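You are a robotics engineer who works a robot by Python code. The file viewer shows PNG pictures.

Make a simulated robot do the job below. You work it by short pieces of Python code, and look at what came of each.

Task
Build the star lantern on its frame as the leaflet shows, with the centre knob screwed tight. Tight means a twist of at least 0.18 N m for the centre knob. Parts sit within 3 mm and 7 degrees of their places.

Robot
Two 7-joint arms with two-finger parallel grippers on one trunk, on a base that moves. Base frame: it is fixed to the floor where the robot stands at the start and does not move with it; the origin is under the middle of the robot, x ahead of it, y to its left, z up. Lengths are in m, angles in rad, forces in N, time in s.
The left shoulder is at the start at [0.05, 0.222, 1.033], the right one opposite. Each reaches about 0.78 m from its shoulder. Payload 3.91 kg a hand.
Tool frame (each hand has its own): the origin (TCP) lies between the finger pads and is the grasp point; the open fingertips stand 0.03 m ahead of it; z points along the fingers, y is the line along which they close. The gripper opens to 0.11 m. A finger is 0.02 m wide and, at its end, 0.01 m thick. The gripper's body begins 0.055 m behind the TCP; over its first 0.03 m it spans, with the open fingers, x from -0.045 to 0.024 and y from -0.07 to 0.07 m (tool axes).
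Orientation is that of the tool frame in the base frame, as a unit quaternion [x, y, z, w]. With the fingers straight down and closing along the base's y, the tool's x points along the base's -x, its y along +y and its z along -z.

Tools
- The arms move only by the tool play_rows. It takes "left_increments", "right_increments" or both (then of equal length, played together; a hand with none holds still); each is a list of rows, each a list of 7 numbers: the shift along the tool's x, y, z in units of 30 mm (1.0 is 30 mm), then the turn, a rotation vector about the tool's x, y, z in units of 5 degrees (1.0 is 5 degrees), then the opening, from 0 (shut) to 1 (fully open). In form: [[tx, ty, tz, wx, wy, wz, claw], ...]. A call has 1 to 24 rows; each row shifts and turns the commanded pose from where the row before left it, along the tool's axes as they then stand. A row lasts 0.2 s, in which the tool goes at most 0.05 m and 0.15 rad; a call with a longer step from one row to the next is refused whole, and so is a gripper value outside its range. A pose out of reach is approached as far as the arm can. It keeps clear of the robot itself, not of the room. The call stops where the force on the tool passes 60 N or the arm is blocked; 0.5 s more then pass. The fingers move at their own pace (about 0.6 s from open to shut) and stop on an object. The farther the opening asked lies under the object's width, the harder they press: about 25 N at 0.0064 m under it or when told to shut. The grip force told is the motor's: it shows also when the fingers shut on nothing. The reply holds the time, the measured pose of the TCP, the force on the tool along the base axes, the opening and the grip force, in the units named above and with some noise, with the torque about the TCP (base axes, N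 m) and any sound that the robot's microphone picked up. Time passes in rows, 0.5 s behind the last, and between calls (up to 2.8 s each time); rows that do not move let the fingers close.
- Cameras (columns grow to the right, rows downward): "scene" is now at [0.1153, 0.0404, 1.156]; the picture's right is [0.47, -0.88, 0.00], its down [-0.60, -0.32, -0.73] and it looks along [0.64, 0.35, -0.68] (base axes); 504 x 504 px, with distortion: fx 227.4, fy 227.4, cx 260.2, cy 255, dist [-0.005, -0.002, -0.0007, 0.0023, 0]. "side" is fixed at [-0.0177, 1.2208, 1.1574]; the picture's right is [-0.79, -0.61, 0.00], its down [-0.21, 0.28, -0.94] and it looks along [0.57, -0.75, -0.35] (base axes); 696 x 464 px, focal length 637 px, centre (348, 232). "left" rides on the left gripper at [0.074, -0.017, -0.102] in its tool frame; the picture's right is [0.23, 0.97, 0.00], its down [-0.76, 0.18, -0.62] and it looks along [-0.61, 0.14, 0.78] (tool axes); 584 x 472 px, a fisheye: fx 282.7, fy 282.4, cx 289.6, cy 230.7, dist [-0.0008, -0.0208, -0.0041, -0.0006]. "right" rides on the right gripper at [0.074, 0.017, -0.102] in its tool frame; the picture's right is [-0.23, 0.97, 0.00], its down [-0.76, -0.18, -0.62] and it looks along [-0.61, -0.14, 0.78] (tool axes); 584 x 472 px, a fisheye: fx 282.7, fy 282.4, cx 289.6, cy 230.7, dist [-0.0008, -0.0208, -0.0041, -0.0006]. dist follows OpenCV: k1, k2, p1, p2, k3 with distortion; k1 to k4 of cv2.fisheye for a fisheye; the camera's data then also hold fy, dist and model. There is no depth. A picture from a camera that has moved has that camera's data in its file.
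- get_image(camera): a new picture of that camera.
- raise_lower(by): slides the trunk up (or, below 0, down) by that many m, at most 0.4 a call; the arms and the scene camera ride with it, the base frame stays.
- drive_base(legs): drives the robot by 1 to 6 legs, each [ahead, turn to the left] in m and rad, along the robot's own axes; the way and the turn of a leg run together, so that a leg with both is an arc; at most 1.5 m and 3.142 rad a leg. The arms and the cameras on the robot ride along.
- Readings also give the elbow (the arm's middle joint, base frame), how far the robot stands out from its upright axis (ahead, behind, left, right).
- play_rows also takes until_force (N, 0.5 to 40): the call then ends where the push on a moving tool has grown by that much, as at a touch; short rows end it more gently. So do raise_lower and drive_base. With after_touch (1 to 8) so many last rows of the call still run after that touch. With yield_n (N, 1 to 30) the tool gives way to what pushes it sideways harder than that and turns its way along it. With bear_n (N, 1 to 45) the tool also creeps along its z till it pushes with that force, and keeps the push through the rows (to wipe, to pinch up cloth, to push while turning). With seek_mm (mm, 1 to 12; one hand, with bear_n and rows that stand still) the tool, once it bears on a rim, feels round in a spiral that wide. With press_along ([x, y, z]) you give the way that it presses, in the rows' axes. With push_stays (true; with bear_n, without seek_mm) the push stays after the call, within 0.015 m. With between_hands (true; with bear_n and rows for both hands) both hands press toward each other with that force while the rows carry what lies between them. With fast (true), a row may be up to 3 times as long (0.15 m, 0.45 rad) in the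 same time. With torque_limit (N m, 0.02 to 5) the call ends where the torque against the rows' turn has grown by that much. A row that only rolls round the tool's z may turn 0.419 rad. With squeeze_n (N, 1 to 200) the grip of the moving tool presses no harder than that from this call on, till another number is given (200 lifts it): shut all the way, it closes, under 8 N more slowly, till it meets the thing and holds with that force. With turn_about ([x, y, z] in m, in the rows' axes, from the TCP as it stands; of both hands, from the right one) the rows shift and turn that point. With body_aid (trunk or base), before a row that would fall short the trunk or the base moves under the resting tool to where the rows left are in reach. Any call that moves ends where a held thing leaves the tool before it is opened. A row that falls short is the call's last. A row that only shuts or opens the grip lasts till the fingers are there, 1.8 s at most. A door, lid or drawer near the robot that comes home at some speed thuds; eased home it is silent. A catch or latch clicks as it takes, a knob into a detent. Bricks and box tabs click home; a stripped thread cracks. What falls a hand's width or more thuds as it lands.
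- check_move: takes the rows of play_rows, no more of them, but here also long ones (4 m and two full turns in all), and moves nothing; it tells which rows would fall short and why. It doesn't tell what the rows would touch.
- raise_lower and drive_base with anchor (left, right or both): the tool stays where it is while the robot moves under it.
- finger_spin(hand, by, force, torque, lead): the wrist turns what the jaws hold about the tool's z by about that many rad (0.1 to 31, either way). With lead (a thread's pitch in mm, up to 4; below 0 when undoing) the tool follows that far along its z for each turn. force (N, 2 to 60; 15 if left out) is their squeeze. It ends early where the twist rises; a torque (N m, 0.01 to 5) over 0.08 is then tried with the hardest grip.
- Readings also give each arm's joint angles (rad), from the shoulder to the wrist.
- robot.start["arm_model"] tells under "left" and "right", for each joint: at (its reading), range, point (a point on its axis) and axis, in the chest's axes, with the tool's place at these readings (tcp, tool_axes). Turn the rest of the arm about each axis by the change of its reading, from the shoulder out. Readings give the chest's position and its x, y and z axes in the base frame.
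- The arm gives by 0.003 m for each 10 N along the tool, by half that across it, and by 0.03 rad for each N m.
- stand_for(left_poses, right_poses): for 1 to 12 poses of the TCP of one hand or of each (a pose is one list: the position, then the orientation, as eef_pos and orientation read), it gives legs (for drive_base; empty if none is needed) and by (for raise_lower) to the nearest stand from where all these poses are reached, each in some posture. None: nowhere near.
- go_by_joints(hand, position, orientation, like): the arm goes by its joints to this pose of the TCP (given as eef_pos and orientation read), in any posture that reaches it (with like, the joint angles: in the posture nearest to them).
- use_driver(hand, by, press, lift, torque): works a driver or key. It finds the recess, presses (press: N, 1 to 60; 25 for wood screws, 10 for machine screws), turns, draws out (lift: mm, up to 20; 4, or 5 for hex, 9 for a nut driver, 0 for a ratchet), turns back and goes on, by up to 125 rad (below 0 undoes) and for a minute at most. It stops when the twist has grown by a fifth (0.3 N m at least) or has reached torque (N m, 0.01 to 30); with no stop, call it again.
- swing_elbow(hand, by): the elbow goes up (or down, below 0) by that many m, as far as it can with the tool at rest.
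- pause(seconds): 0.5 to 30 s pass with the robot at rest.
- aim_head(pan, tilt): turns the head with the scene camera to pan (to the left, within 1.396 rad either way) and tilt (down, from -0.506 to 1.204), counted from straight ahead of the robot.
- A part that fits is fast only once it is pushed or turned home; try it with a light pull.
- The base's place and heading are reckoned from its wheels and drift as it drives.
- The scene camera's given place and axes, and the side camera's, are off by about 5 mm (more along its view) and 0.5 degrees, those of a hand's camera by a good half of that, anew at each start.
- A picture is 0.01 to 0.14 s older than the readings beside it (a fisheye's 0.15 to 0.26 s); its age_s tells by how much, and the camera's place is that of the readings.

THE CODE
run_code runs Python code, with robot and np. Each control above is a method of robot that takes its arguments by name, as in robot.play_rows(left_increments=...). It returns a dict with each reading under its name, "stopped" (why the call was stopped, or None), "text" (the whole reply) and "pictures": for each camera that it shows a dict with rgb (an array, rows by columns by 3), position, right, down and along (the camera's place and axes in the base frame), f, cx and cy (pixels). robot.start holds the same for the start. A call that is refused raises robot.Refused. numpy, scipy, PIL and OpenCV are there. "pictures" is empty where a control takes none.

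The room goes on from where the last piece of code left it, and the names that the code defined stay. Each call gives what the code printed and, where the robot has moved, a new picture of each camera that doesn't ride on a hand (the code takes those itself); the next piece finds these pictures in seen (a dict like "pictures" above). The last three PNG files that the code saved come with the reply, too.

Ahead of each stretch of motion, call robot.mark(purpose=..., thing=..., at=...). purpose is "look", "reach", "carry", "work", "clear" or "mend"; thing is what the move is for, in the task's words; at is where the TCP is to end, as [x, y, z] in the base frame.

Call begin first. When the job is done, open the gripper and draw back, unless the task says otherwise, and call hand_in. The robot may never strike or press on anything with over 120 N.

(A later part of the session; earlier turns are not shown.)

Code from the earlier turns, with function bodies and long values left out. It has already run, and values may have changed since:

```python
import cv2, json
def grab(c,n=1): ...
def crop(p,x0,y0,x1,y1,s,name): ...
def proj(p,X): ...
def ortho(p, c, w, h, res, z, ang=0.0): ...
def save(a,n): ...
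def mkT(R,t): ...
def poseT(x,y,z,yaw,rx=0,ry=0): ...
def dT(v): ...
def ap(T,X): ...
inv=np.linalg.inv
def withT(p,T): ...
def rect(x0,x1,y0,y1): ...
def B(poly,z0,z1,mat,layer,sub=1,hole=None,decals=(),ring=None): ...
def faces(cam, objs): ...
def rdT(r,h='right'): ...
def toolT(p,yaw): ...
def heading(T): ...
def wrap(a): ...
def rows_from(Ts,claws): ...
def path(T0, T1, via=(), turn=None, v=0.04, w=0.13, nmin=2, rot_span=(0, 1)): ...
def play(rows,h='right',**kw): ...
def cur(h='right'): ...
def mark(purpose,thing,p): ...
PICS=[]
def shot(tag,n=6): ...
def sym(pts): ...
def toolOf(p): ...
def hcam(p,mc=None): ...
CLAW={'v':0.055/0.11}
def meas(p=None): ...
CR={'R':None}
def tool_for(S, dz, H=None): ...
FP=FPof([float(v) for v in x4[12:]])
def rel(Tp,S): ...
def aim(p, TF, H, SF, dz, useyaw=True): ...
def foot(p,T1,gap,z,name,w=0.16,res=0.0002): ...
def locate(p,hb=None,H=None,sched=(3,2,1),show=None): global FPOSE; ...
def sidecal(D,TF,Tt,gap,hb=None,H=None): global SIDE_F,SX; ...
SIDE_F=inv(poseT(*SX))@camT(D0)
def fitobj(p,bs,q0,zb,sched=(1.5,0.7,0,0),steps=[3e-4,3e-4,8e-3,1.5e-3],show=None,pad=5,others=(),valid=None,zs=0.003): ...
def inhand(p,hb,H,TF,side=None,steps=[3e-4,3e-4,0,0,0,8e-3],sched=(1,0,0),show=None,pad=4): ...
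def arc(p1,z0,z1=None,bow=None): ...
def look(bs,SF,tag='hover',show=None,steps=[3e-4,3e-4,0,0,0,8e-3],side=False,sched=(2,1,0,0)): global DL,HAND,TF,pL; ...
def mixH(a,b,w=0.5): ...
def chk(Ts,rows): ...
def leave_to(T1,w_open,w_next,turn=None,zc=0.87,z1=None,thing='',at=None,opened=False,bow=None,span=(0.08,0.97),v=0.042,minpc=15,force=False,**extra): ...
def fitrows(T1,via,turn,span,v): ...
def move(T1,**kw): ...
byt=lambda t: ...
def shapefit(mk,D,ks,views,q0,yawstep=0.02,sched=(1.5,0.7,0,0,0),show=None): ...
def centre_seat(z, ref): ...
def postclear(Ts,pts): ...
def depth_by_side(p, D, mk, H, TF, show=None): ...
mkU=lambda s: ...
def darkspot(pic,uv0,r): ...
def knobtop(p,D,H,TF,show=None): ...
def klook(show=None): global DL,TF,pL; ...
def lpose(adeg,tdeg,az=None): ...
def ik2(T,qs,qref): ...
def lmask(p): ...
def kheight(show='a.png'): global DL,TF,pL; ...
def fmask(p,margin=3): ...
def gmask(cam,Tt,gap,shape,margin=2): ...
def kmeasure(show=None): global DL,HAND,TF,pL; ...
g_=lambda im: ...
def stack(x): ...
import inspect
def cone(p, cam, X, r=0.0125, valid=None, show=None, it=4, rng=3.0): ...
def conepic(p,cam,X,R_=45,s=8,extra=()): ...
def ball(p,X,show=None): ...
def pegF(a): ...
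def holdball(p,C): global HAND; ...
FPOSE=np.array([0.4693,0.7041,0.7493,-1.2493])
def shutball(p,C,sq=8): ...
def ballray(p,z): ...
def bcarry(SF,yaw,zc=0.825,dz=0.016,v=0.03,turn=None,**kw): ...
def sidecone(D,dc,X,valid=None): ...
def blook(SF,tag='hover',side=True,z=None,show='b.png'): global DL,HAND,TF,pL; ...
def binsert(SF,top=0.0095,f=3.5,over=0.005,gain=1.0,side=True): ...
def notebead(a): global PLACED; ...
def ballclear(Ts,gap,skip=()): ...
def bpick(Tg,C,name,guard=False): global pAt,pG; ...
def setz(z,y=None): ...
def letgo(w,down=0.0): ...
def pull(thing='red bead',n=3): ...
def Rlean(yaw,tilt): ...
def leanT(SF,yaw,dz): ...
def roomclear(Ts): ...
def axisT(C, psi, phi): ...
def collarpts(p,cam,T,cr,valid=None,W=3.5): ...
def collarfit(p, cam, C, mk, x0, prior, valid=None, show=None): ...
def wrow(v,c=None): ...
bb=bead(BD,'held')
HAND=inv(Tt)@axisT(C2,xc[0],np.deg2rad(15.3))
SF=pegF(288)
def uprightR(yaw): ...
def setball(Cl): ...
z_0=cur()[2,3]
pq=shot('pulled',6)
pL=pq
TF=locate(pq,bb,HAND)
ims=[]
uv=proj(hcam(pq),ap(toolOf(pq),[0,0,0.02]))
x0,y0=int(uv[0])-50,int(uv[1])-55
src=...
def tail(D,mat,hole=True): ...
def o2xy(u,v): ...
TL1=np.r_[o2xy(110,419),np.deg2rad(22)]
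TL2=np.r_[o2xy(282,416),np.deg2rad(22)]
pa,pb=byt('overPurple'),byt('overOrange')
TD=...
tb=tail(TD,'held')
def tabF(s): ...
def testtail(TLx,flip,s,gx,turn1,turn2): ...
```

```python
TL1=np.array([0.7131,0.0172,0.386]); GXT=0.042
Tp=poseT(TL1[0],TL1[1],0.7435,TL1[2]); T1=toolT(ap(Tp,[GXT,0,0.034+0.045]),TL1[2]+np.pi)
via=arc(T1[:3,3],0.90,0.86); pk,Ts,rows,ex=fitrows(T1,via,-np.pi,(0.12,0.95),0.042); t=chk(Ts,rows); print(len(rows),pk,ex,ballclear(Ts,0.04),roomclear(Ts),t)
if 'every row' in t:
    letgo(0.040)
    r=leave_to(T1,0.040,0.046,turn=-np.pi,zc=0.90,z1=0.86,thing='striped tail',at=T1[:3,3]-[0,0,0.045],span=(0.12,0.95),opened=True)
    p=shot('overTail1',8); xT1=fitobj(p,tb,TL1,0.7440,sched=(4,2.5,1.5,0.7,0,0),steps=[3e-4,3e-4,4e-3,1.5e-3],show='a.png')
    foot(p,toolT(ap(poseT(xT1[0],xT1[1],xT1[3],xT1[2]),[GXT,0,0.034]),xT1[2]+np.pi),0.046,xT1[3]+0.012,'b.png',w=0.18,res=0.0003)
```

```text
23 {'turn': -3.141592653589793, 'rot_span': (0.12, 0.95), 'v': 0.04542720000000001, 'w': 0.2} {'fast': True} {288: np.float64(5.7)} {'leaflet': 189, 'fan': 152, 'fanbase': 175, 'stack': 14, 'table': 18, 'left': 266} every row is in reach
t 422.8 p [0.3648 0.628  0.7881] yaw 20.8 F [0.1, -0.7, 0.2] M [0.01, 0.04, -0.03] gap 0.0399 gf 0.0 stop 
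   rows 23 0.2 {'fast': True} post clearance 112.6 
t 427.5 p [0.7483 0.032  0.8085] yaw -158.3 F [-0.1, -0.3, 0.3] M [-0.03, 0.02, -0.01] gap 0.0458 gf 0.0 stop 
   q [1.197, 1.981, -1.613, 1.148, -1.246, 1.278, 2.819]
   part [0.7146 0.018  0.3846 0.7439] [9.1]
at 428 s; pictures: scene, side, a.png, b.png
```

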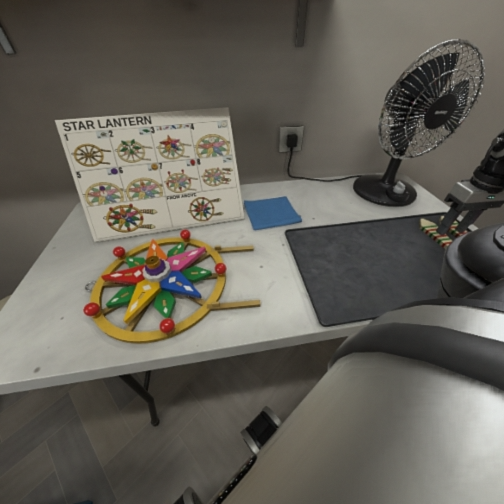

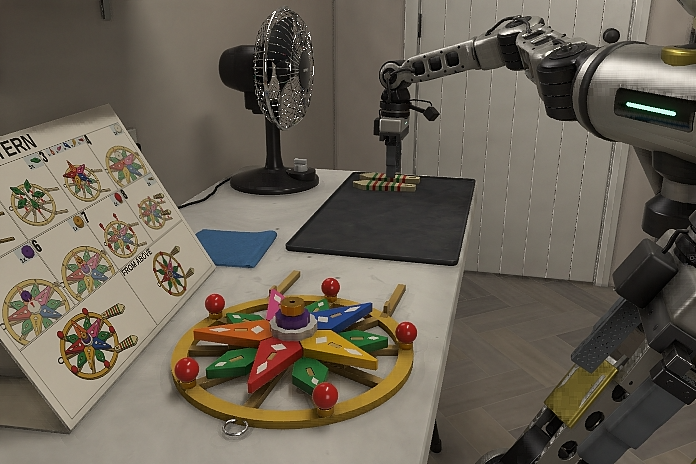

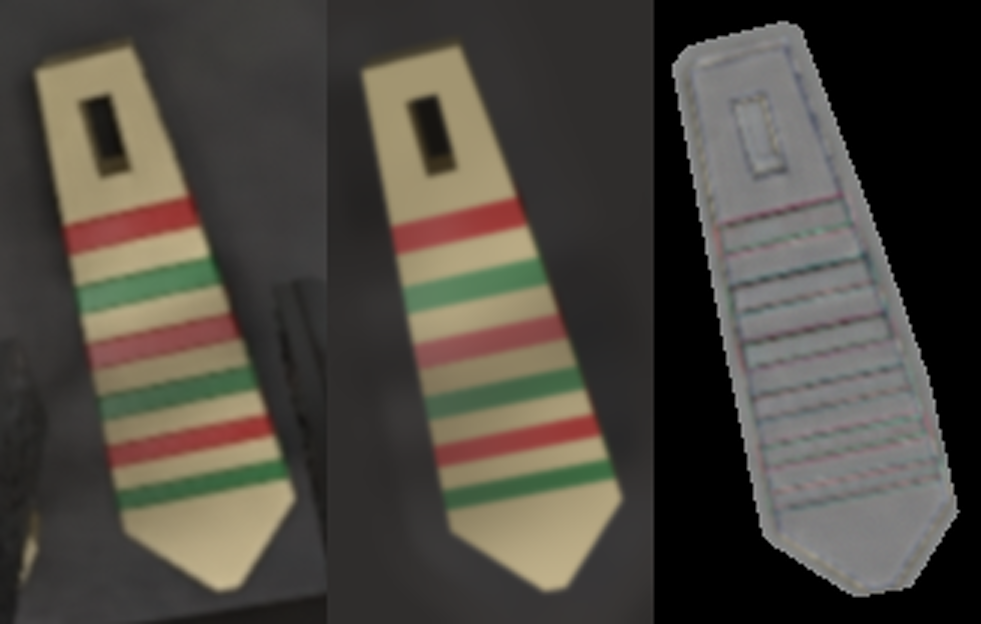

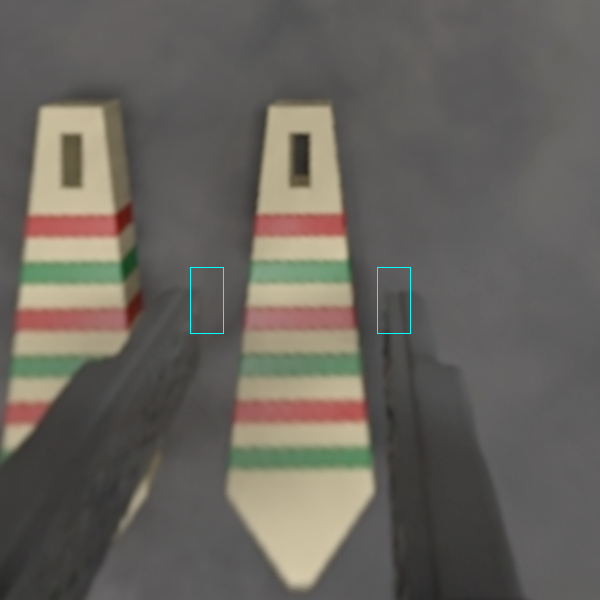

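```python
def tpick(x,flip,gx,guard=False):
    global HAND
    Tp=poseT(x[0],x[1],x[3],x[2]); Tg=toolT(ap(Tp,[gx,0,0.0345]),x[2]+np.pi*flip)
    r=move(Tg,via=[Tg[:3,3]+[0,0,0.018]],pk=dict(v=0.010),hold=2,**({'until_force':5} if guard else {}))
    if r['stopped']: return False
    pa=shot('atTail',6); x=fitobj(pa,tb,x,x[3],sched=(3,1.5,0.7,0,0),steps=[3e-4,3e-4,4e-3,1.5e-3],valid=fmask(pa,2)); l=ap(inv(toolOf(pa))@poseT(x[0],x[1],x[3],x[2]),[gx+0.01,0,0]); print('   grip point in tool',l*1000)
    if l[2]>0.038 or abs(l[1])>0.006: return False
    pre=[[0,float(l[1]/0.03),0,0,0,0,CLAW['v']],[0,0,0,0,0,0,CLAW['v']]] if abs(l[1])>0.0015 else []
    play(pre+[[0,0,0,0,0,0,0]],squeeze_n=22); CLAW['v']=0.0; pg=shot('grip',8)
    xg=fitobj(pg,tb,x,x[3],sched=(2.5,1.5,0.7,0,0,0),steps=[3e-4,3e-4,4e-3,1.5e-3],show='a.png',pad=4,valid=fmask(pg,2))
    HAND=inv(toolOf(pg))@poseT(xg[0],xg[1],xg[3],xg[2]); print('   in hand',(HAND[:3,3]*1000).round(2),np.rad2deg(wrap(heading(toolOf(pg))-xg[2])).round(2)); return True
ok=tpick(xT1,1,GXT); print(ok)
if ok:
    SF=tabF(-1); T1=tool_for(poseT(*FPOSE)@SF,0.022); via=arc(T1[:3,3],0.86,0.85,bow=0.05)
    pk,Ts,rows,ex=fitrows(T1,via,np.deg2rad(268),(0.05,0.9),0.035); print(len(rows),pk,ex,ballclear(Ts,0.034),roomclear(Ts),chk(Ts,rows))
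    print(np.array([np.r_[T[:3,3],np.rad2deg(heading(T)),ap(T@HAND,[0.128,0,0])] for T in Ts]))
```

```text
t 429.0 p [0.7542 0.0324 0.7773] yaw -158.3 F [0.1, 0.3, 0.3] M [0.02, 0.03, 0.02] gap 0.0458 gf 0.1 stop 
   part [0.7153 0.017  0.3877 0.7436] [9.4]
   grip point in tool [-10.3789   0.2439  34.496 ]
t 429.8 p [0.7542 0.0325 0.7773] yaw -158.3 F [0.1, 0.0, -0.3] M [-0.01, 0.0, -0.02] gap 0.0321 gf 21.6 stop 
   part [0.7155 0.0164 0.3903 0.7434] [9.5]
   in hand [41.62 -0.93 33.94] 179.4
True
24 {'turn': np.float64(4.6774823953448035), 'rot_span': (0.05, 0.9), 'v': 0.040945049600000005, 'w': 0.26} {'fast': True} {} {'leaflet': 228, 'fan': 137, 'fanbase': 159, 'stack': 91, 'table': 8, 'left': 356} every row is in reach
[[   0.7536    0.032     0.778  -157.9631    0.8335    0.0648    0.7422]
 [   0.7534    0.0325    0.7981 -157.9631    0.8333    0.0653    0.7624]
 [   0.7481    0.0449    0.8278 -147.6174    0.8208    0.0915    0.7921]
 [   0.7371    0.0696    0.841  -132.936     0.7956    0.1331    0.8053]
 [   0.7248    0.0966    0.8472 -118.2547    0.7653    0.1729    0.8114]
 [   0.7118    0.1239    0.8505 -103.5734    0.7317    0.2079    0.8148]
 [   0.6984    0.151     0.8525  -88.892     0.6964    0.2373    0.8167]
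 [   0.6845    0.1779    0.8536  -74.2107    0.6606    0.2609    0.8179]
 [   0.6701    0.2046    0.8542  -59.5293    0.626     0.2788    0.8184]
 [   0.6551    0.231     0.8544  -44.848     0.5936    0.2916    0.8187]
 [   0.6396    0.2571    0.8544  -30.1667    0.5648    0.3001    0.8186]
 [   0.6236    0.2828    0.8541  -15.4853    0.5402    0.3055    0.8184]
 [   0.6069    0.3082    0.8537   -0.804     0.5206    0.309     0.818 ]
 [   0.5898    0.3331    0.8531   13.8774    0.506     0.3121    0.8174]
 [   0.5721    0.3578    0.8524   28.5587    0.4964    0.3161    0.8166]
 [   0.5538    0.382     0.8514   43.2401    0.4912    0.3226    0.8157]
 [   0.5352    0.4059    0.8502   57.9214    0.4896    0.3325    0.8145]
 [   0.5161    0.4294    0.8487   72.6027    0.4906    0.3469    0.8129]
 [   0.4966    0.4525    0.8466   87.2841    0.4929    0.3663    0.8108]
 [   0.4768    0.4753    0.8435  101.9654    0.4951    0.3909    0.8077]
 [   0.4531    0.5019    0.8363  107.8373    0.4799    0.4198    0.8005]
 [   0.4393    0.517     0.8188  107.8373    0.4661    0.4349    0.7831]
 [   0.4387    0.5176    0.8068  107.8373    0.4656    0.4355    0.771 ]]
at 430 s; pictures: scene, side, a.png
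```

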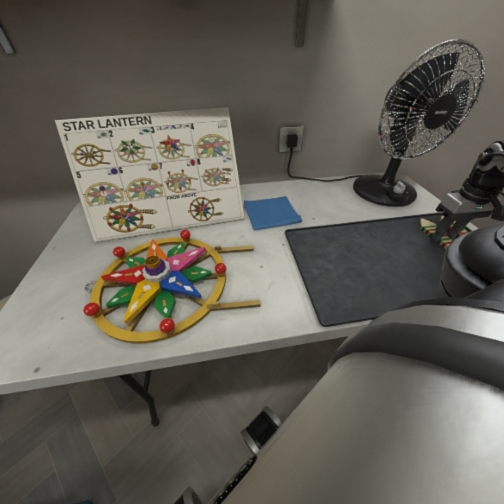

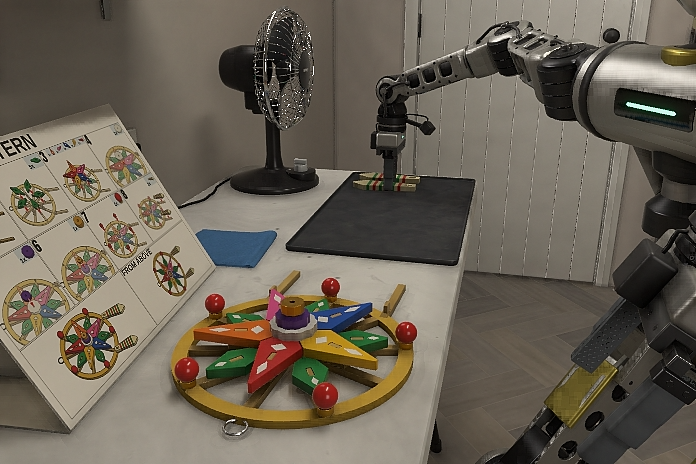

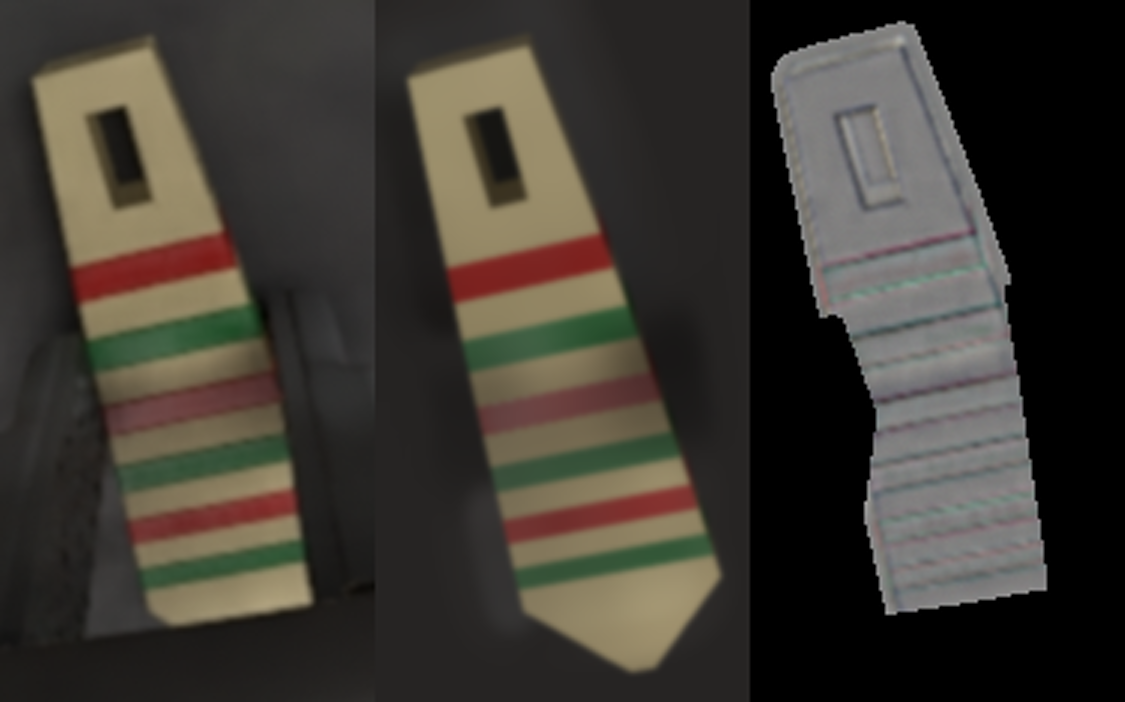

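```python
print('measured vs assumed',rel(meas(),mkT(CR['R'],meas()[:3,3]))[1],rel(cur(),mkT(CR['R'],cur()[:3,3]))[1])
for q in PICS[-12:]: T=rdT(q['rd'],'right'); print(q['tag'],np.rad2deg(heading(T)).round(1),'tilt x,y',np.rad2deg(np.arcsin(T[2,0])).round(2),np.rad2deg(np.arcsin(T[2,1])).round(2),'cam',np.rad2deg(np.arcsin(toolOf(q)[2,0])).round(2),np.rad2deg(np.arcsin(toolOf(q)[2,1])).round(2))
```

```text
measured vs assumed [-0.94 -0.8   0.27] [-0.99 -0.89  0.36]
overLost 5.4 tilt x,y 50.39 -0.71 cam 50.45 -0.66
nearLost 0.5 tilt x,y 50.31 -0.75 cam 50.31 -0.8
atB 0.5 tilt x,y 50.31 -0.75 cam 50.31 -0.77
grip 0.5 tilt x,y 50.31 -0.75 cam 50.31 -0.77
lifted 0.6 tilt x,y 50.42 -0.7 cam 50.28 -0.78
hover 20.8 tilt x,y -24.19 -1.17 cam -24.21 -1.17
low 20.8 tilt x,y -24.06 -1.26 cam -23.98 -1.26
seated 20.8 tilt x,y -24.06 -1.26 cam -24.02 -1.29
pulled 20.8 tilt x,y -24.06 -1.26 cam -24.07 -1.25
overTail1 -158.3 tilt x,y -0.89 1.0 cam -0.72 1.0
atTail -158.3 tilt x,y -0.89 1.0 cam -0.8 0.95
grip -158.3 tilt x,y -0.89 1.0 cam -0.8 0.94
at 430 s; pictures: none, as the robot has not moved
```

```python
def tcarry(SF,turn,dz=0.025,bow=0.05):
    CR['R']=meas()[:3,:3].copy(); T1=poseT(*FPOSE)@SF@poseT(0,0,dz,0)@inv(HAND); via=arc(T1[:3,3],0.86,0.855,bow=bow)
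    pk,Ts,rows,ex=fitrows(T1,via,turn,(0.07,0.9),0.035); t=chk(Ts,rows); print(len(rows),pk,ex,ballclear(Ts,0.034),roomclear(Ts),t)
    if 'every row' not in t: return False
    mark('carry','striped tail',T1[:3,3]-[0,0,dz]); r=move(T1,via=via,hold=2,pk=pk,**ex); print(r['right_joint angles']); return not r['stopped']
TD.update(sl=0.0162,sw=0.0063); tb=tail(TD,'held')
if tcarry(SF,np.deg2rad(268)):
    e=look(tb,SF,'hover',show='a.png',steps=[3e-4,3e-4,0,0,0,3e-3],sched=(3,2,1,0,0)); save(cv2.resize(pL['rgb'],None,fx=2,fy=2,interpolation=cv2.INTER_CUBIC),'b.png')
```

```text
22 {'turn': np.float64(4.6774823953448035), 'rot_span': (0.07, 0.9), 'v': 0.042582851584000006, 'w': 0.3} {'fast': True} {} {'leaflet': 231, 'fan': 139, 'fanbase': 161, 'stack': 93, 'table': 8, 'left': 353} every row is in reach
t 434.3 p [0.44   0.5202 0.8127] yaw 107.5 F [0.1, 0.5, 0.5] M [0.01, -0.03, -0.01] gap 0.0321 gf 21.1 stop 
[1.215, 0.967, -1.326, 2.248, -1.773, 1.669, 0.314]
   frame [ 0.4671  0.7033  0.751  -1.2519  0.      0.0018] [11.4] 2
   in hand change [-0.03 -0.05  0.  ] [0.   0.   0.34] [8.5]
   off seat [-0.97  1.37 29.81] [0.05 0.21 0.02]
at 434 s; pictures: scene, side, a.png, b.png
```

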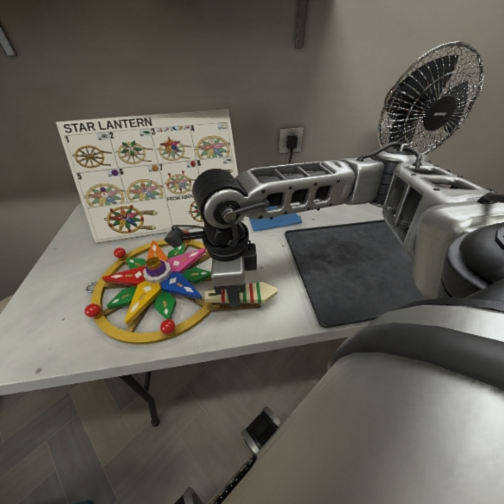

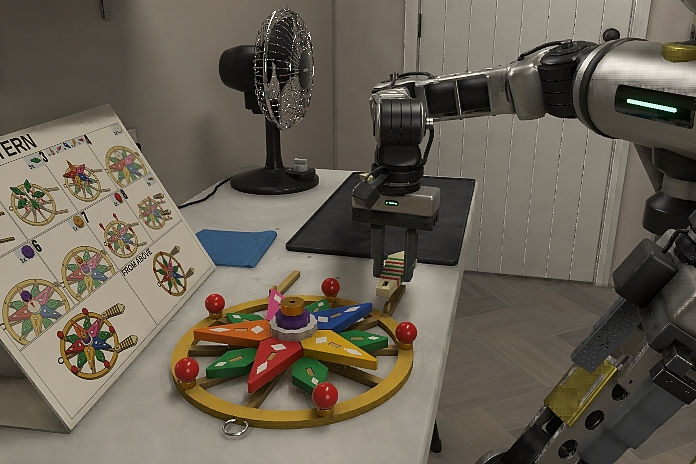

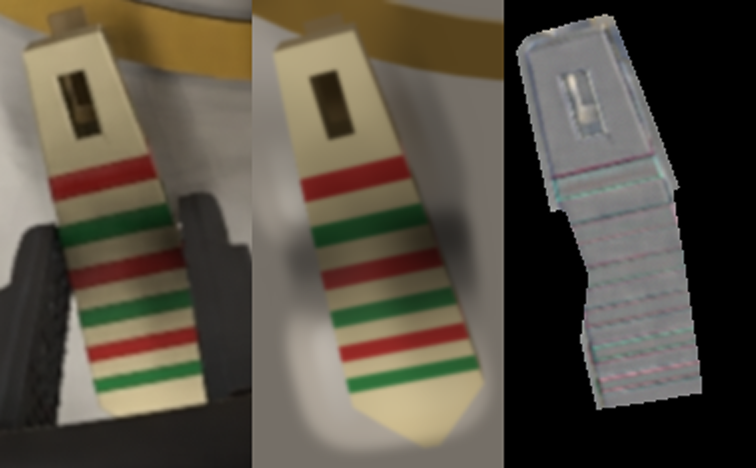

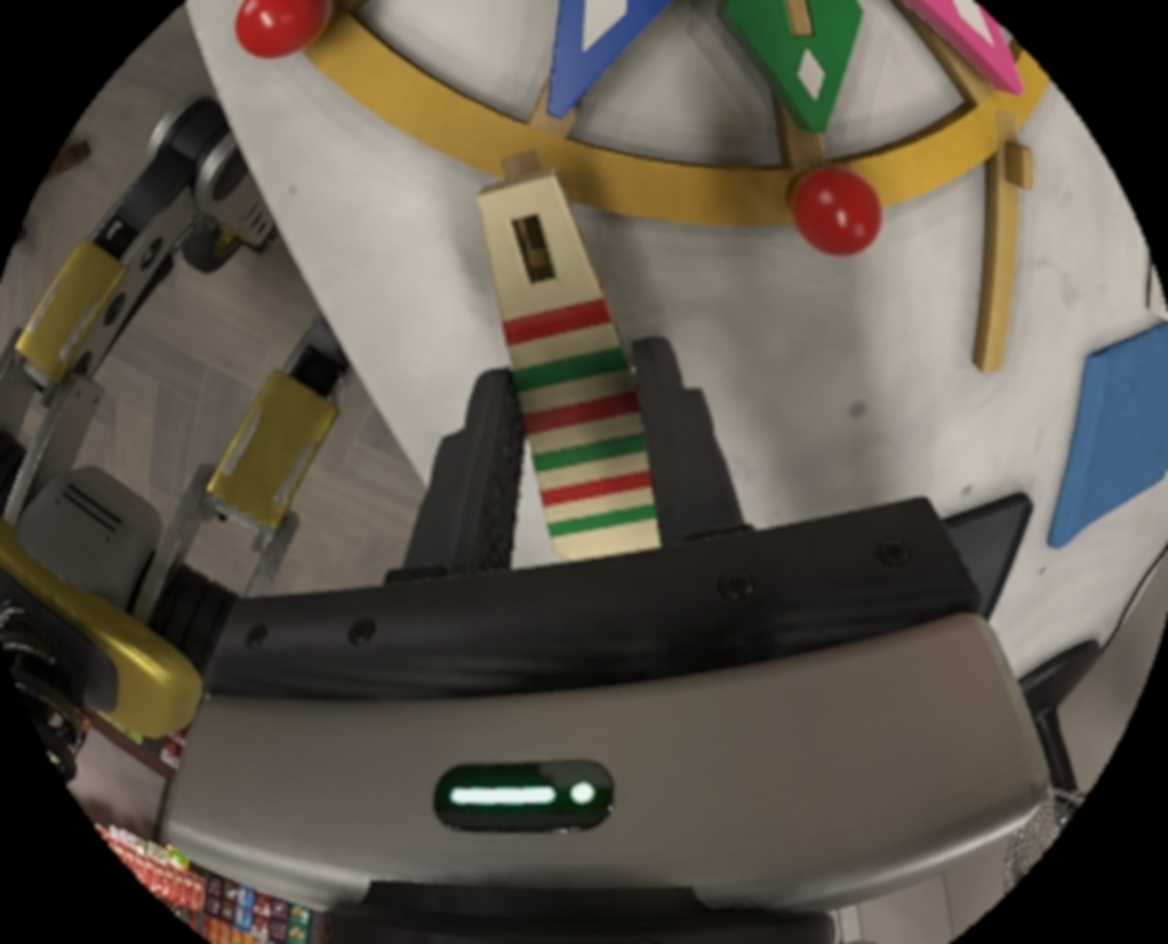

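```python
FPs=FPOSE.copy(); TFs_=TF.copy(); ims=[]; TABV=[]
cand=[k for k,q in enumerate(PICS) if k>85 and q['tag'] in('hover','low','seated','pulled')]
for k in cand:
    q=PICS[k]; cam=hcam(q); fm=fmask(q,3); vis=[]
    for s in (-1,1):
        X=ap(poseT(*FPs)@tabF(s),[0,0,0.012]); uv=proj(cam,X); d=np.linalg.norm(cam['position']-X)
        if d<0.19 and 10<uv[0]<574 and 10<uv[1]<460 and fm[int(uv[1]),int(uv[0])] and not(k==len(PICS)-1 and s==-1): vis.append((s,round(d,3)))
    if vis: print(k,q['tag'],vis); TABV.append((k,vis))
sel=[TABV[0],TABV[1],TABV[-1]]+[t for t in TABV[4:-1]][::3]
for k,vis in sel:
    q=PICS[k]; FPOSE=FPs.copy(); Tq=locate(q,tb if k==len(PICS)-1 else None,HAND,sched=(5,3,2,1))
    for s,d in vis:
        c=ap(Tq@tabF(s),[0,0,0.012]); im=ortho(hcam(q),c,0.03,0.03,0.0001,c[2],heading(Tq)); im=(255*(im/255.)**0.7).astype(np.uint8)
        cv2.rectangle(im,(150-27,150-75),(150+27,150+75),(0,255,255),1); cv2.putText(im,'%d %d'%(k,s),(3,15),0,0.5,(255,0,0),1); ims.append(im)
FPOSE=FPs.copy(); TF=TFs_
while len(ims)%5: ims.append(np.zeros_like(ims[0]))
save(np.vstack([np.hstack(ims[j:j+5]) for j in range(0,len(ims),5)]),'a.png')
```

```text
93 hover [(1, np.float64(0.173))]
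94 low [(-1, np.float64(0.185)), (1, np.float64(0.165))]
95 seated [(-1, np.float64(0.177)), (1, np.float64(0.155))]
96 pulled [(-1, np.float64(0.177)), (1, np.float64(0.156))]
107 low [(1, np.float64(0.187))]
108 seated [(1, np.float64(0.181))]
109 pulled [(1, np.float64(0.181))]
122 hover [(-1, np.float64(0.147))]
123 low [(-1, np.float64(0.145))]
124 seated [(-1, np.float64(0.138)), (1, np.float64(0.146))]
125 pulled [(-1, np.float64(0.137)), (1, np.float64(0.147))]
   frame [ 0.4691  0.7051  0.75   -1.2502 -0.0003 -0.0007] [13.1] 0
   frame [ 0.4701  0.7031  0.7487 -1.2484  0.0002 -0.0013] [13.4] 0
   frame [ 0.4649  0.7046  0.7508 -1.2491  0.0003  0.0003] [12.6] 0
   frame [ 0.468   0.7047  0.7486 -1.2484  0.0006  0.0008] [13.5] 0
   frame [ 0.4668  0.705   0.7503 -1.249   0.0002  0.0002] [13.1] 0
at 434 s; pictures: a.png
```

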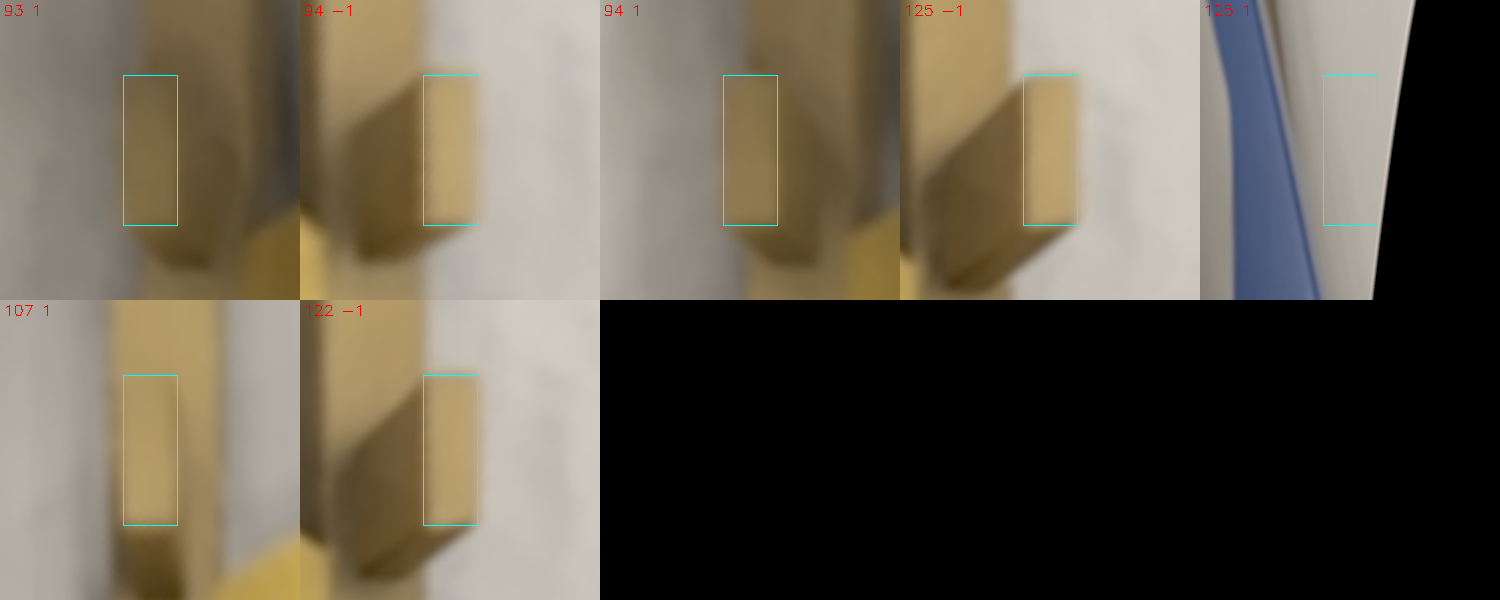

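```python
TSTEP=[3e-4,3e-4,0,0,0,3e-3]
move(aim(pL,TF,HAND,SF,0.0165),pk=dict(v=0.005),hold=2)
e=look(tb,SF,'low',show='a.png',steps=TSTEP,sched=(1,0,0))
```

```text
t 435.8 p [0.4386 0.5191 0.7991] yaw 107.5 F [0.7, -0.6, 0.0] M [-0.03, 0.03, -0.02] gap 0.0321 gf 21.5 stop 
   frame [ 0.4659  0.7034  0.7494 -1.2498 -0.0006 -0.0003] [12.5] 0
   in hand change [-0.01  0.01  0.  ] [0.   0.   0.02] [8.6]
   off seat [-1.29  0.11 16.19] [ 0.04  0.26 -0.02]
at 436 s; pictures: scene, side, a.png
```

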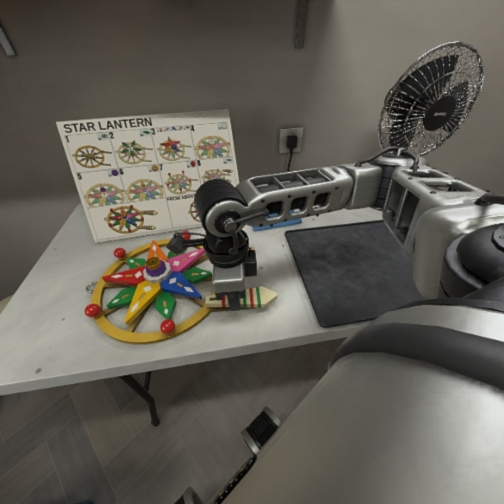

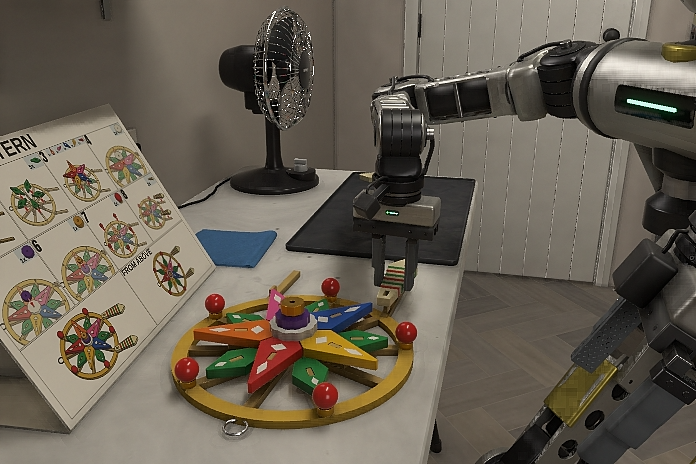

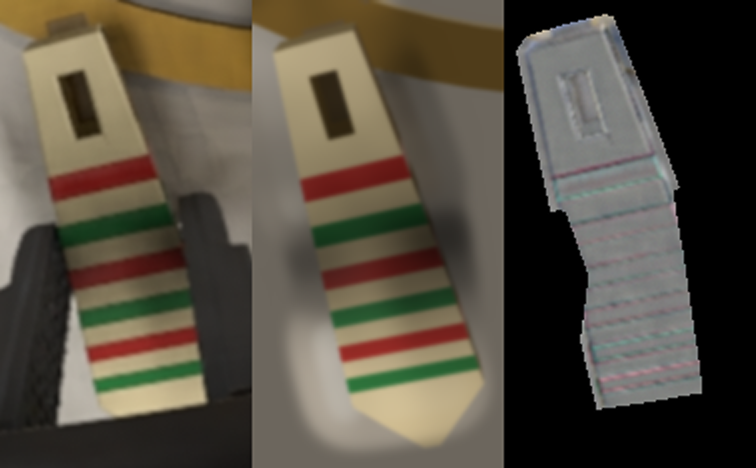

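```python
def tinsert(SF,top=0.0135,f=3.0,over=0.005,gain=1.0):
    h=(inv(TF@SF)@toolOf(pL)@HAND)[2,3]; h1=min(max(top,h-0.004),h-0.0005)
    T1=aim(pL,TF,HAND,SF,h1,True); M=meas(); T1[:2,3]=M[:2,3]+gain*(T1[:2,3]-M[:2,3]); mark('work','striped tail',T1[:3,3]-[0,0,h1])
    rest=h1+over-0.004; n=int(np.ceil(rest/0.0035))
    r=move(T1,pk=dict(v=0.004,nmin=1),tail=[wrow([0,0,-0.002])]*2+[wrow([0,0,-rest/n])]*n,until_force=f); CR['R']=T1[:3,:3].copy()
    return look(tb,SF,'seated',show='a.png',steps=[3e-4,3e-4,0,0,3e-3,3e-3],sched=(1,0,0))
e=tinsert(SF)
```

```text
t 438.0 p [0.4415 0.5168 0.7869] yaw 107.5 F [-0.9, 0.2, 0.4] M [0.0, -0.01, -0.02] gap 0.032 gf 20.9 stop stopped in row 8 (right hand): the force on the tool changed by as much as was asked; the comma
   frame [ 0.4684  0.7043  0.75   -1.2462 -0.0001 -0.0006] [11.9] 1
   in hand change [ 1.79 -0.9   0.  ] [0.   2.59 0.5 ] [23.7]
   off seat [ 3.09 -0.39  4.64] [0.14 2.84 0.23]
at 438 s; pictures: scene, side, a.png
```

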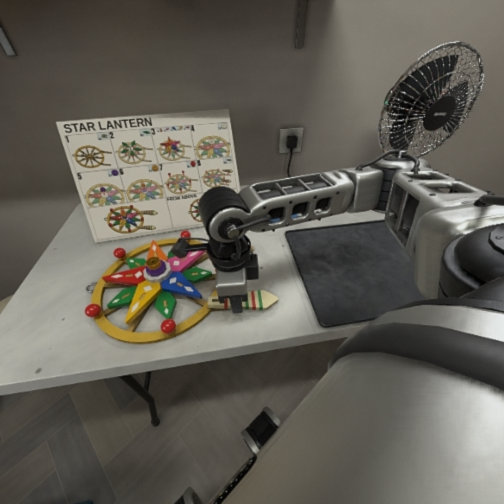

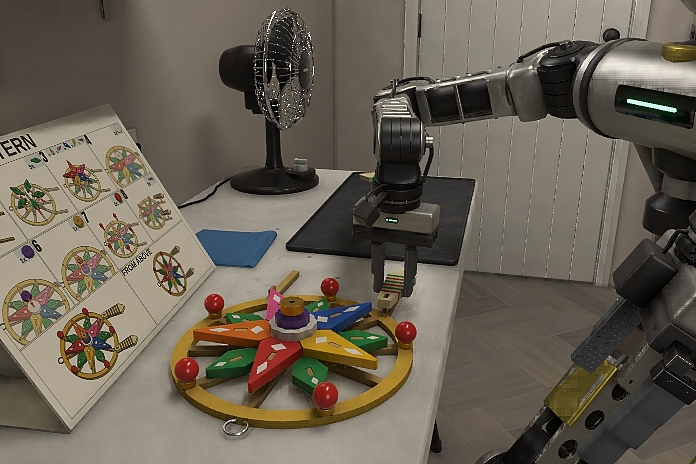

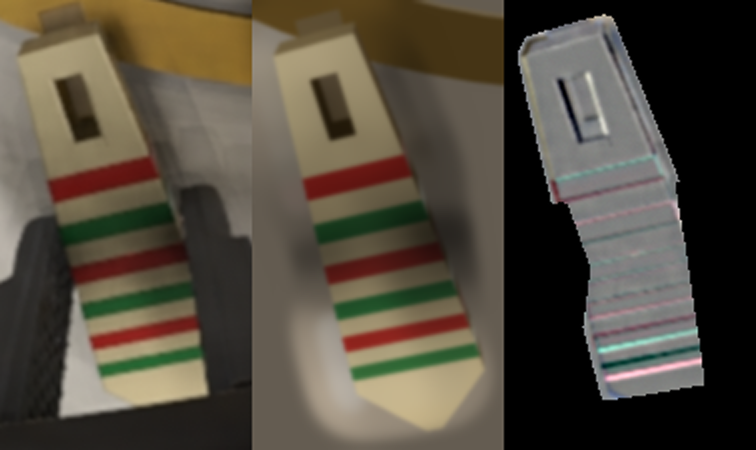

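```python
HANDg=inv(toolOf(byt('grip')))@poseT(0.7155,0.0164,0.7434,0.3903)
DL=grab('side',16); sidecal(DL,TF,toolOf(pL),pL['rd']['right_finger_gap'],tb,HAND)
H=HAND@dT(np.array([0,0,0.006,0,0.06,0]))
for k in range(2):
    H=inhand(pL,tb,H,TF,steps=[3e-4,3e-4,6e-4,4e-3,4e-3,3e-3],sched=(2,1,0,0,0),show='a.png')
print('slot vs seat',*rel(toolOf(pL)@H,TF@SF)); print('in hand vs grip',*rel(H,HANDg))
for x in (0.0,0.052,0.0917,0.128): print(x,(ap(inv(TF@SF)@toolOf(pL)@H,[x,0,0])*1000).round(2))
print('tcp over seat',(ap(inv(TF@SF),toolOf(pL)[:3,3])*1000).round(2))
uv=proj(withT(DL,TF@SIDE_F),ap(TF@SF,[0.02,0,0.012])); x0,y0=int(uv[0])-30,int(uv[1])-30; i1=crop(DL,x0,y0,x0+60,y0+60,12,None)
uv=proj(hcam(pL),ap(TF@SF,[0.0,0,0.012])); x0,y0=int(uv[0])-40,int(uv[1])-45; i2=crop(pL,x0,y0,x0+80,y0+80,9,None)
save((255*(np.hstack([i1,i2])/255.)**0.65).astype(np.uint8),'b.png')
```

```text
side: frame at [ 0.4522  0.7168  0.7535 -1.2237] [28.0]
   in hand change [-0.33 -0.14 -4.31] [ 1.06 -1.79  0.7 ] [10.4]
   in hand change [-1.29  0.33  2.21] [-0.29  0.87 -0.32] [7.5]
slot vs seat [ 1.47 -0.28  8.7 ] [0.92 5.36 0.57]
in hand vs grip [ 0.17 -0.81  4.1 ] [0.76 5.11 1.19]
0.0 [ 1.47 -0.28  8.7 ]
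0.052 [53.24  0.28  3.84]
0.0917 [92.76  0.71  0.14]
0.128 [128.9    1.1   -3.25]
tcp over seat [42.64 -0.03 38.98]
at 438 s; pictures: a.png, b.png
```

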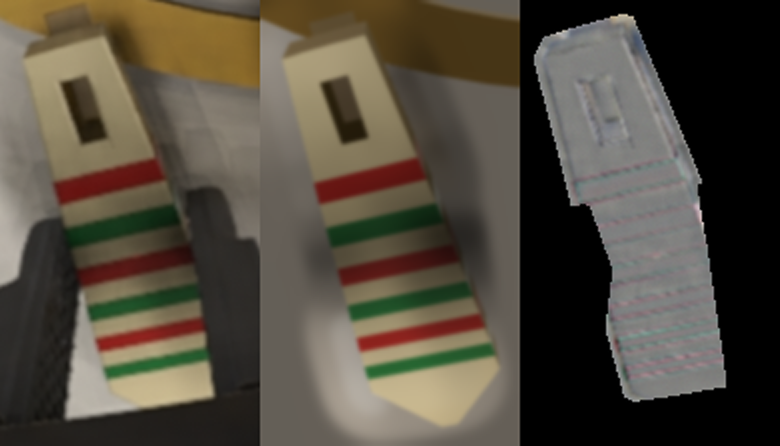

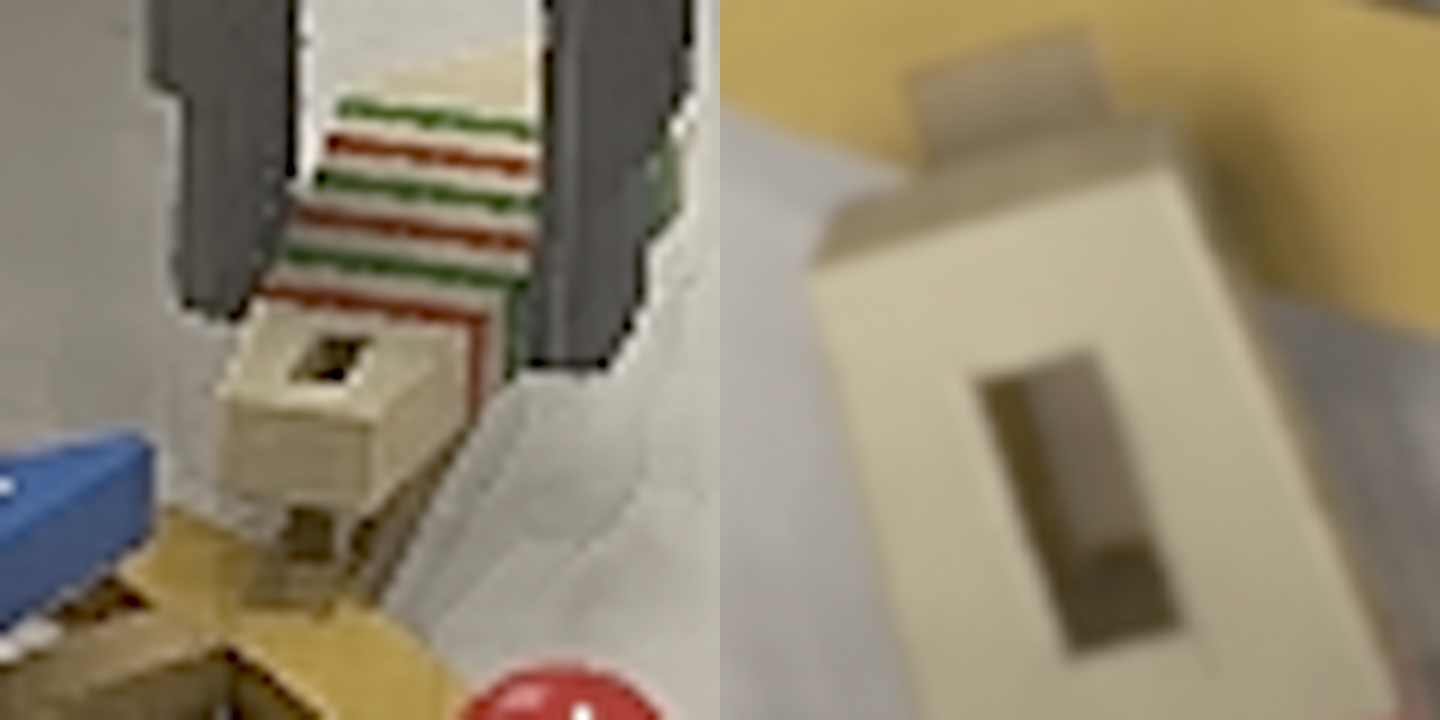

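```python
for k in range(4):
    H=inhand(pL,tb,H,TF,side=DL if k>1 else None,steps=[2e-4,2e-4,5e-4,4e-3,4e-3,3e-3],sched=(0,0,0,0),show='a.png')
    print('slot vs seat',*rel(toolOf(pL)@H,TF@SF),'arm end',(ap(inv(TF@SF)@toolOf(pL)@H,[0.0917,0,0])*1000).round(2))
```

```text
in hand change [-0.09  0.04  0.2 ] [-0.04  0.11  0.04] [7.5]
slot vs seat [ 1.39 -0.24  8.9 ] [0.88 5.47 0.62] arm end [92.67  0.82  0.16]
   in hand change [ 0.07 -0.03 -0.15] [-0.06 -0.07  0.02] [7.8]
slot vs seat [ 1.45 -0.27  8.75] [0.82 5.4  0.64] arm end [92.74  0.82  0.12]
   in hand change [-0.12  0.02  0.25] [-0.05  0.11  0.05] [7.9, 30.5]
slot vs seat [ 1.35 -0.25  9.01] [0.78 5.51 0.69] arm end [92.62  0.91  0.21]
   in hand change [-0.02 -0.    0.02] [-0.03 -0.01  0.03] [7.9, 29.8]
slot vs seat [ 1.34 -0.26  9.03] [0.75 5.5  0.72] arm end [92.61  0.95  0.25]
at 438 s; pictures: a.png
```

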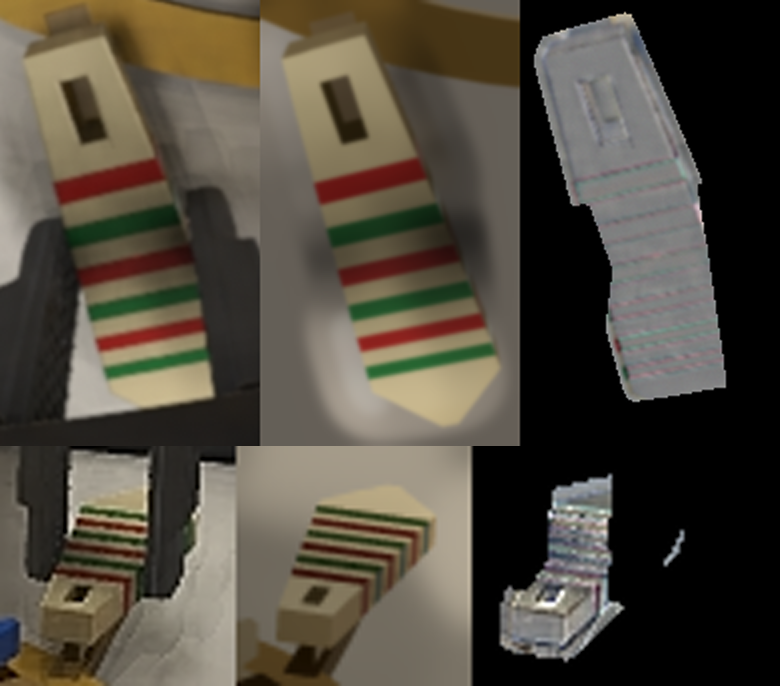

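```python
ex_=(TF@SF)[:3,0]; mark('work','striped tail',meas()[:3,3]-[0,0,0.005])
r=play([wrow(-0.0007*ex_+[0,0,-0.0002])]*2+[wrow([0,0,0])]+[wrow([0,0,-0.0013])]*7,until_force=6)
def tfull(H,tag='seated',n=3):
    global pL,TF,HAND,DL
    pL=shot(tag,8); TF=locate(pL,tb,H)
    for k in range(n): H=inhand(pL,tb,H,TF,steps=[3e-4,3e-4,6e-4,4e-3,4e-3,3e-3],sched=(2,1,0,0,0) if k==0 else (0,0,0,0),show='a.png')
    HAND=H; print('slot vs seat',*rel(toolOf(pL)@H,TF@SF),'arm end',(ap(inv(TF@SF)@toolOf(pL)@H,[0.0917,0,0])*1000).round(2),'tcp',(ap(inv(TF@SF),toolOf(pL)[:3,3])*1000).round(2))
    DL=grab('side',12); uv=proj(withT(DL,TF@SIDE_F),ap(TF@SF,[0.02,0,0.012])); x0,y0=int(uv[0])-30,int(uv[1])-30; i1=crop(DL,x0,y0,x0+60,y0+60,12,None)
    uv=proj(hcam(pL),ap(TF@SF,[0.0,0,0.012])); x0,y0=int(uv[0])-40,int(uv[1])-45; i2=crop(pL,x0,y0,x0+80,y0+80,9,None)
    save((255*(np.hstack([i1,i2])/255.)**0.65).astype(np.uint8),'b.png')
tfull(mixH(HANDg,H,0.2))
```

```text
t 440.3 p [0.4388 0.5195 0.7841] yaw 107.5 F [0.6, 0.5, 0.7] M [-0.04, 0.01, 0.01] gap 0.032 gf 21.0 stop stopped in row 9 (right hand): the force on the tool changed by as much as was asked; the comma
   frame [ 0.4657  0.704   0.7496 -1.2516  0.0006  0.0006] [11.9] 2
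   in hand change [ 0.66  0.15 -1.68] [ 0.69 -0.68  0.66] [10.4]
   in hand change [ 0.11 -0.06 -0.37] [-0.12 -0.2   0.09] [10.5]
   in hand change [ 0.02  0.01 -0.07] [ 0.06 -0.06 -0.04] [10.5]
slot vs seat [ 0.72 -0.35 -0.88] [ 0.75 -0.77  0.48] arm end [92.4   0.42  0.35] tcp [41.21 -0.6  34.8 ]
at 440 s; pictures: scene, side, a.png, b.png
```

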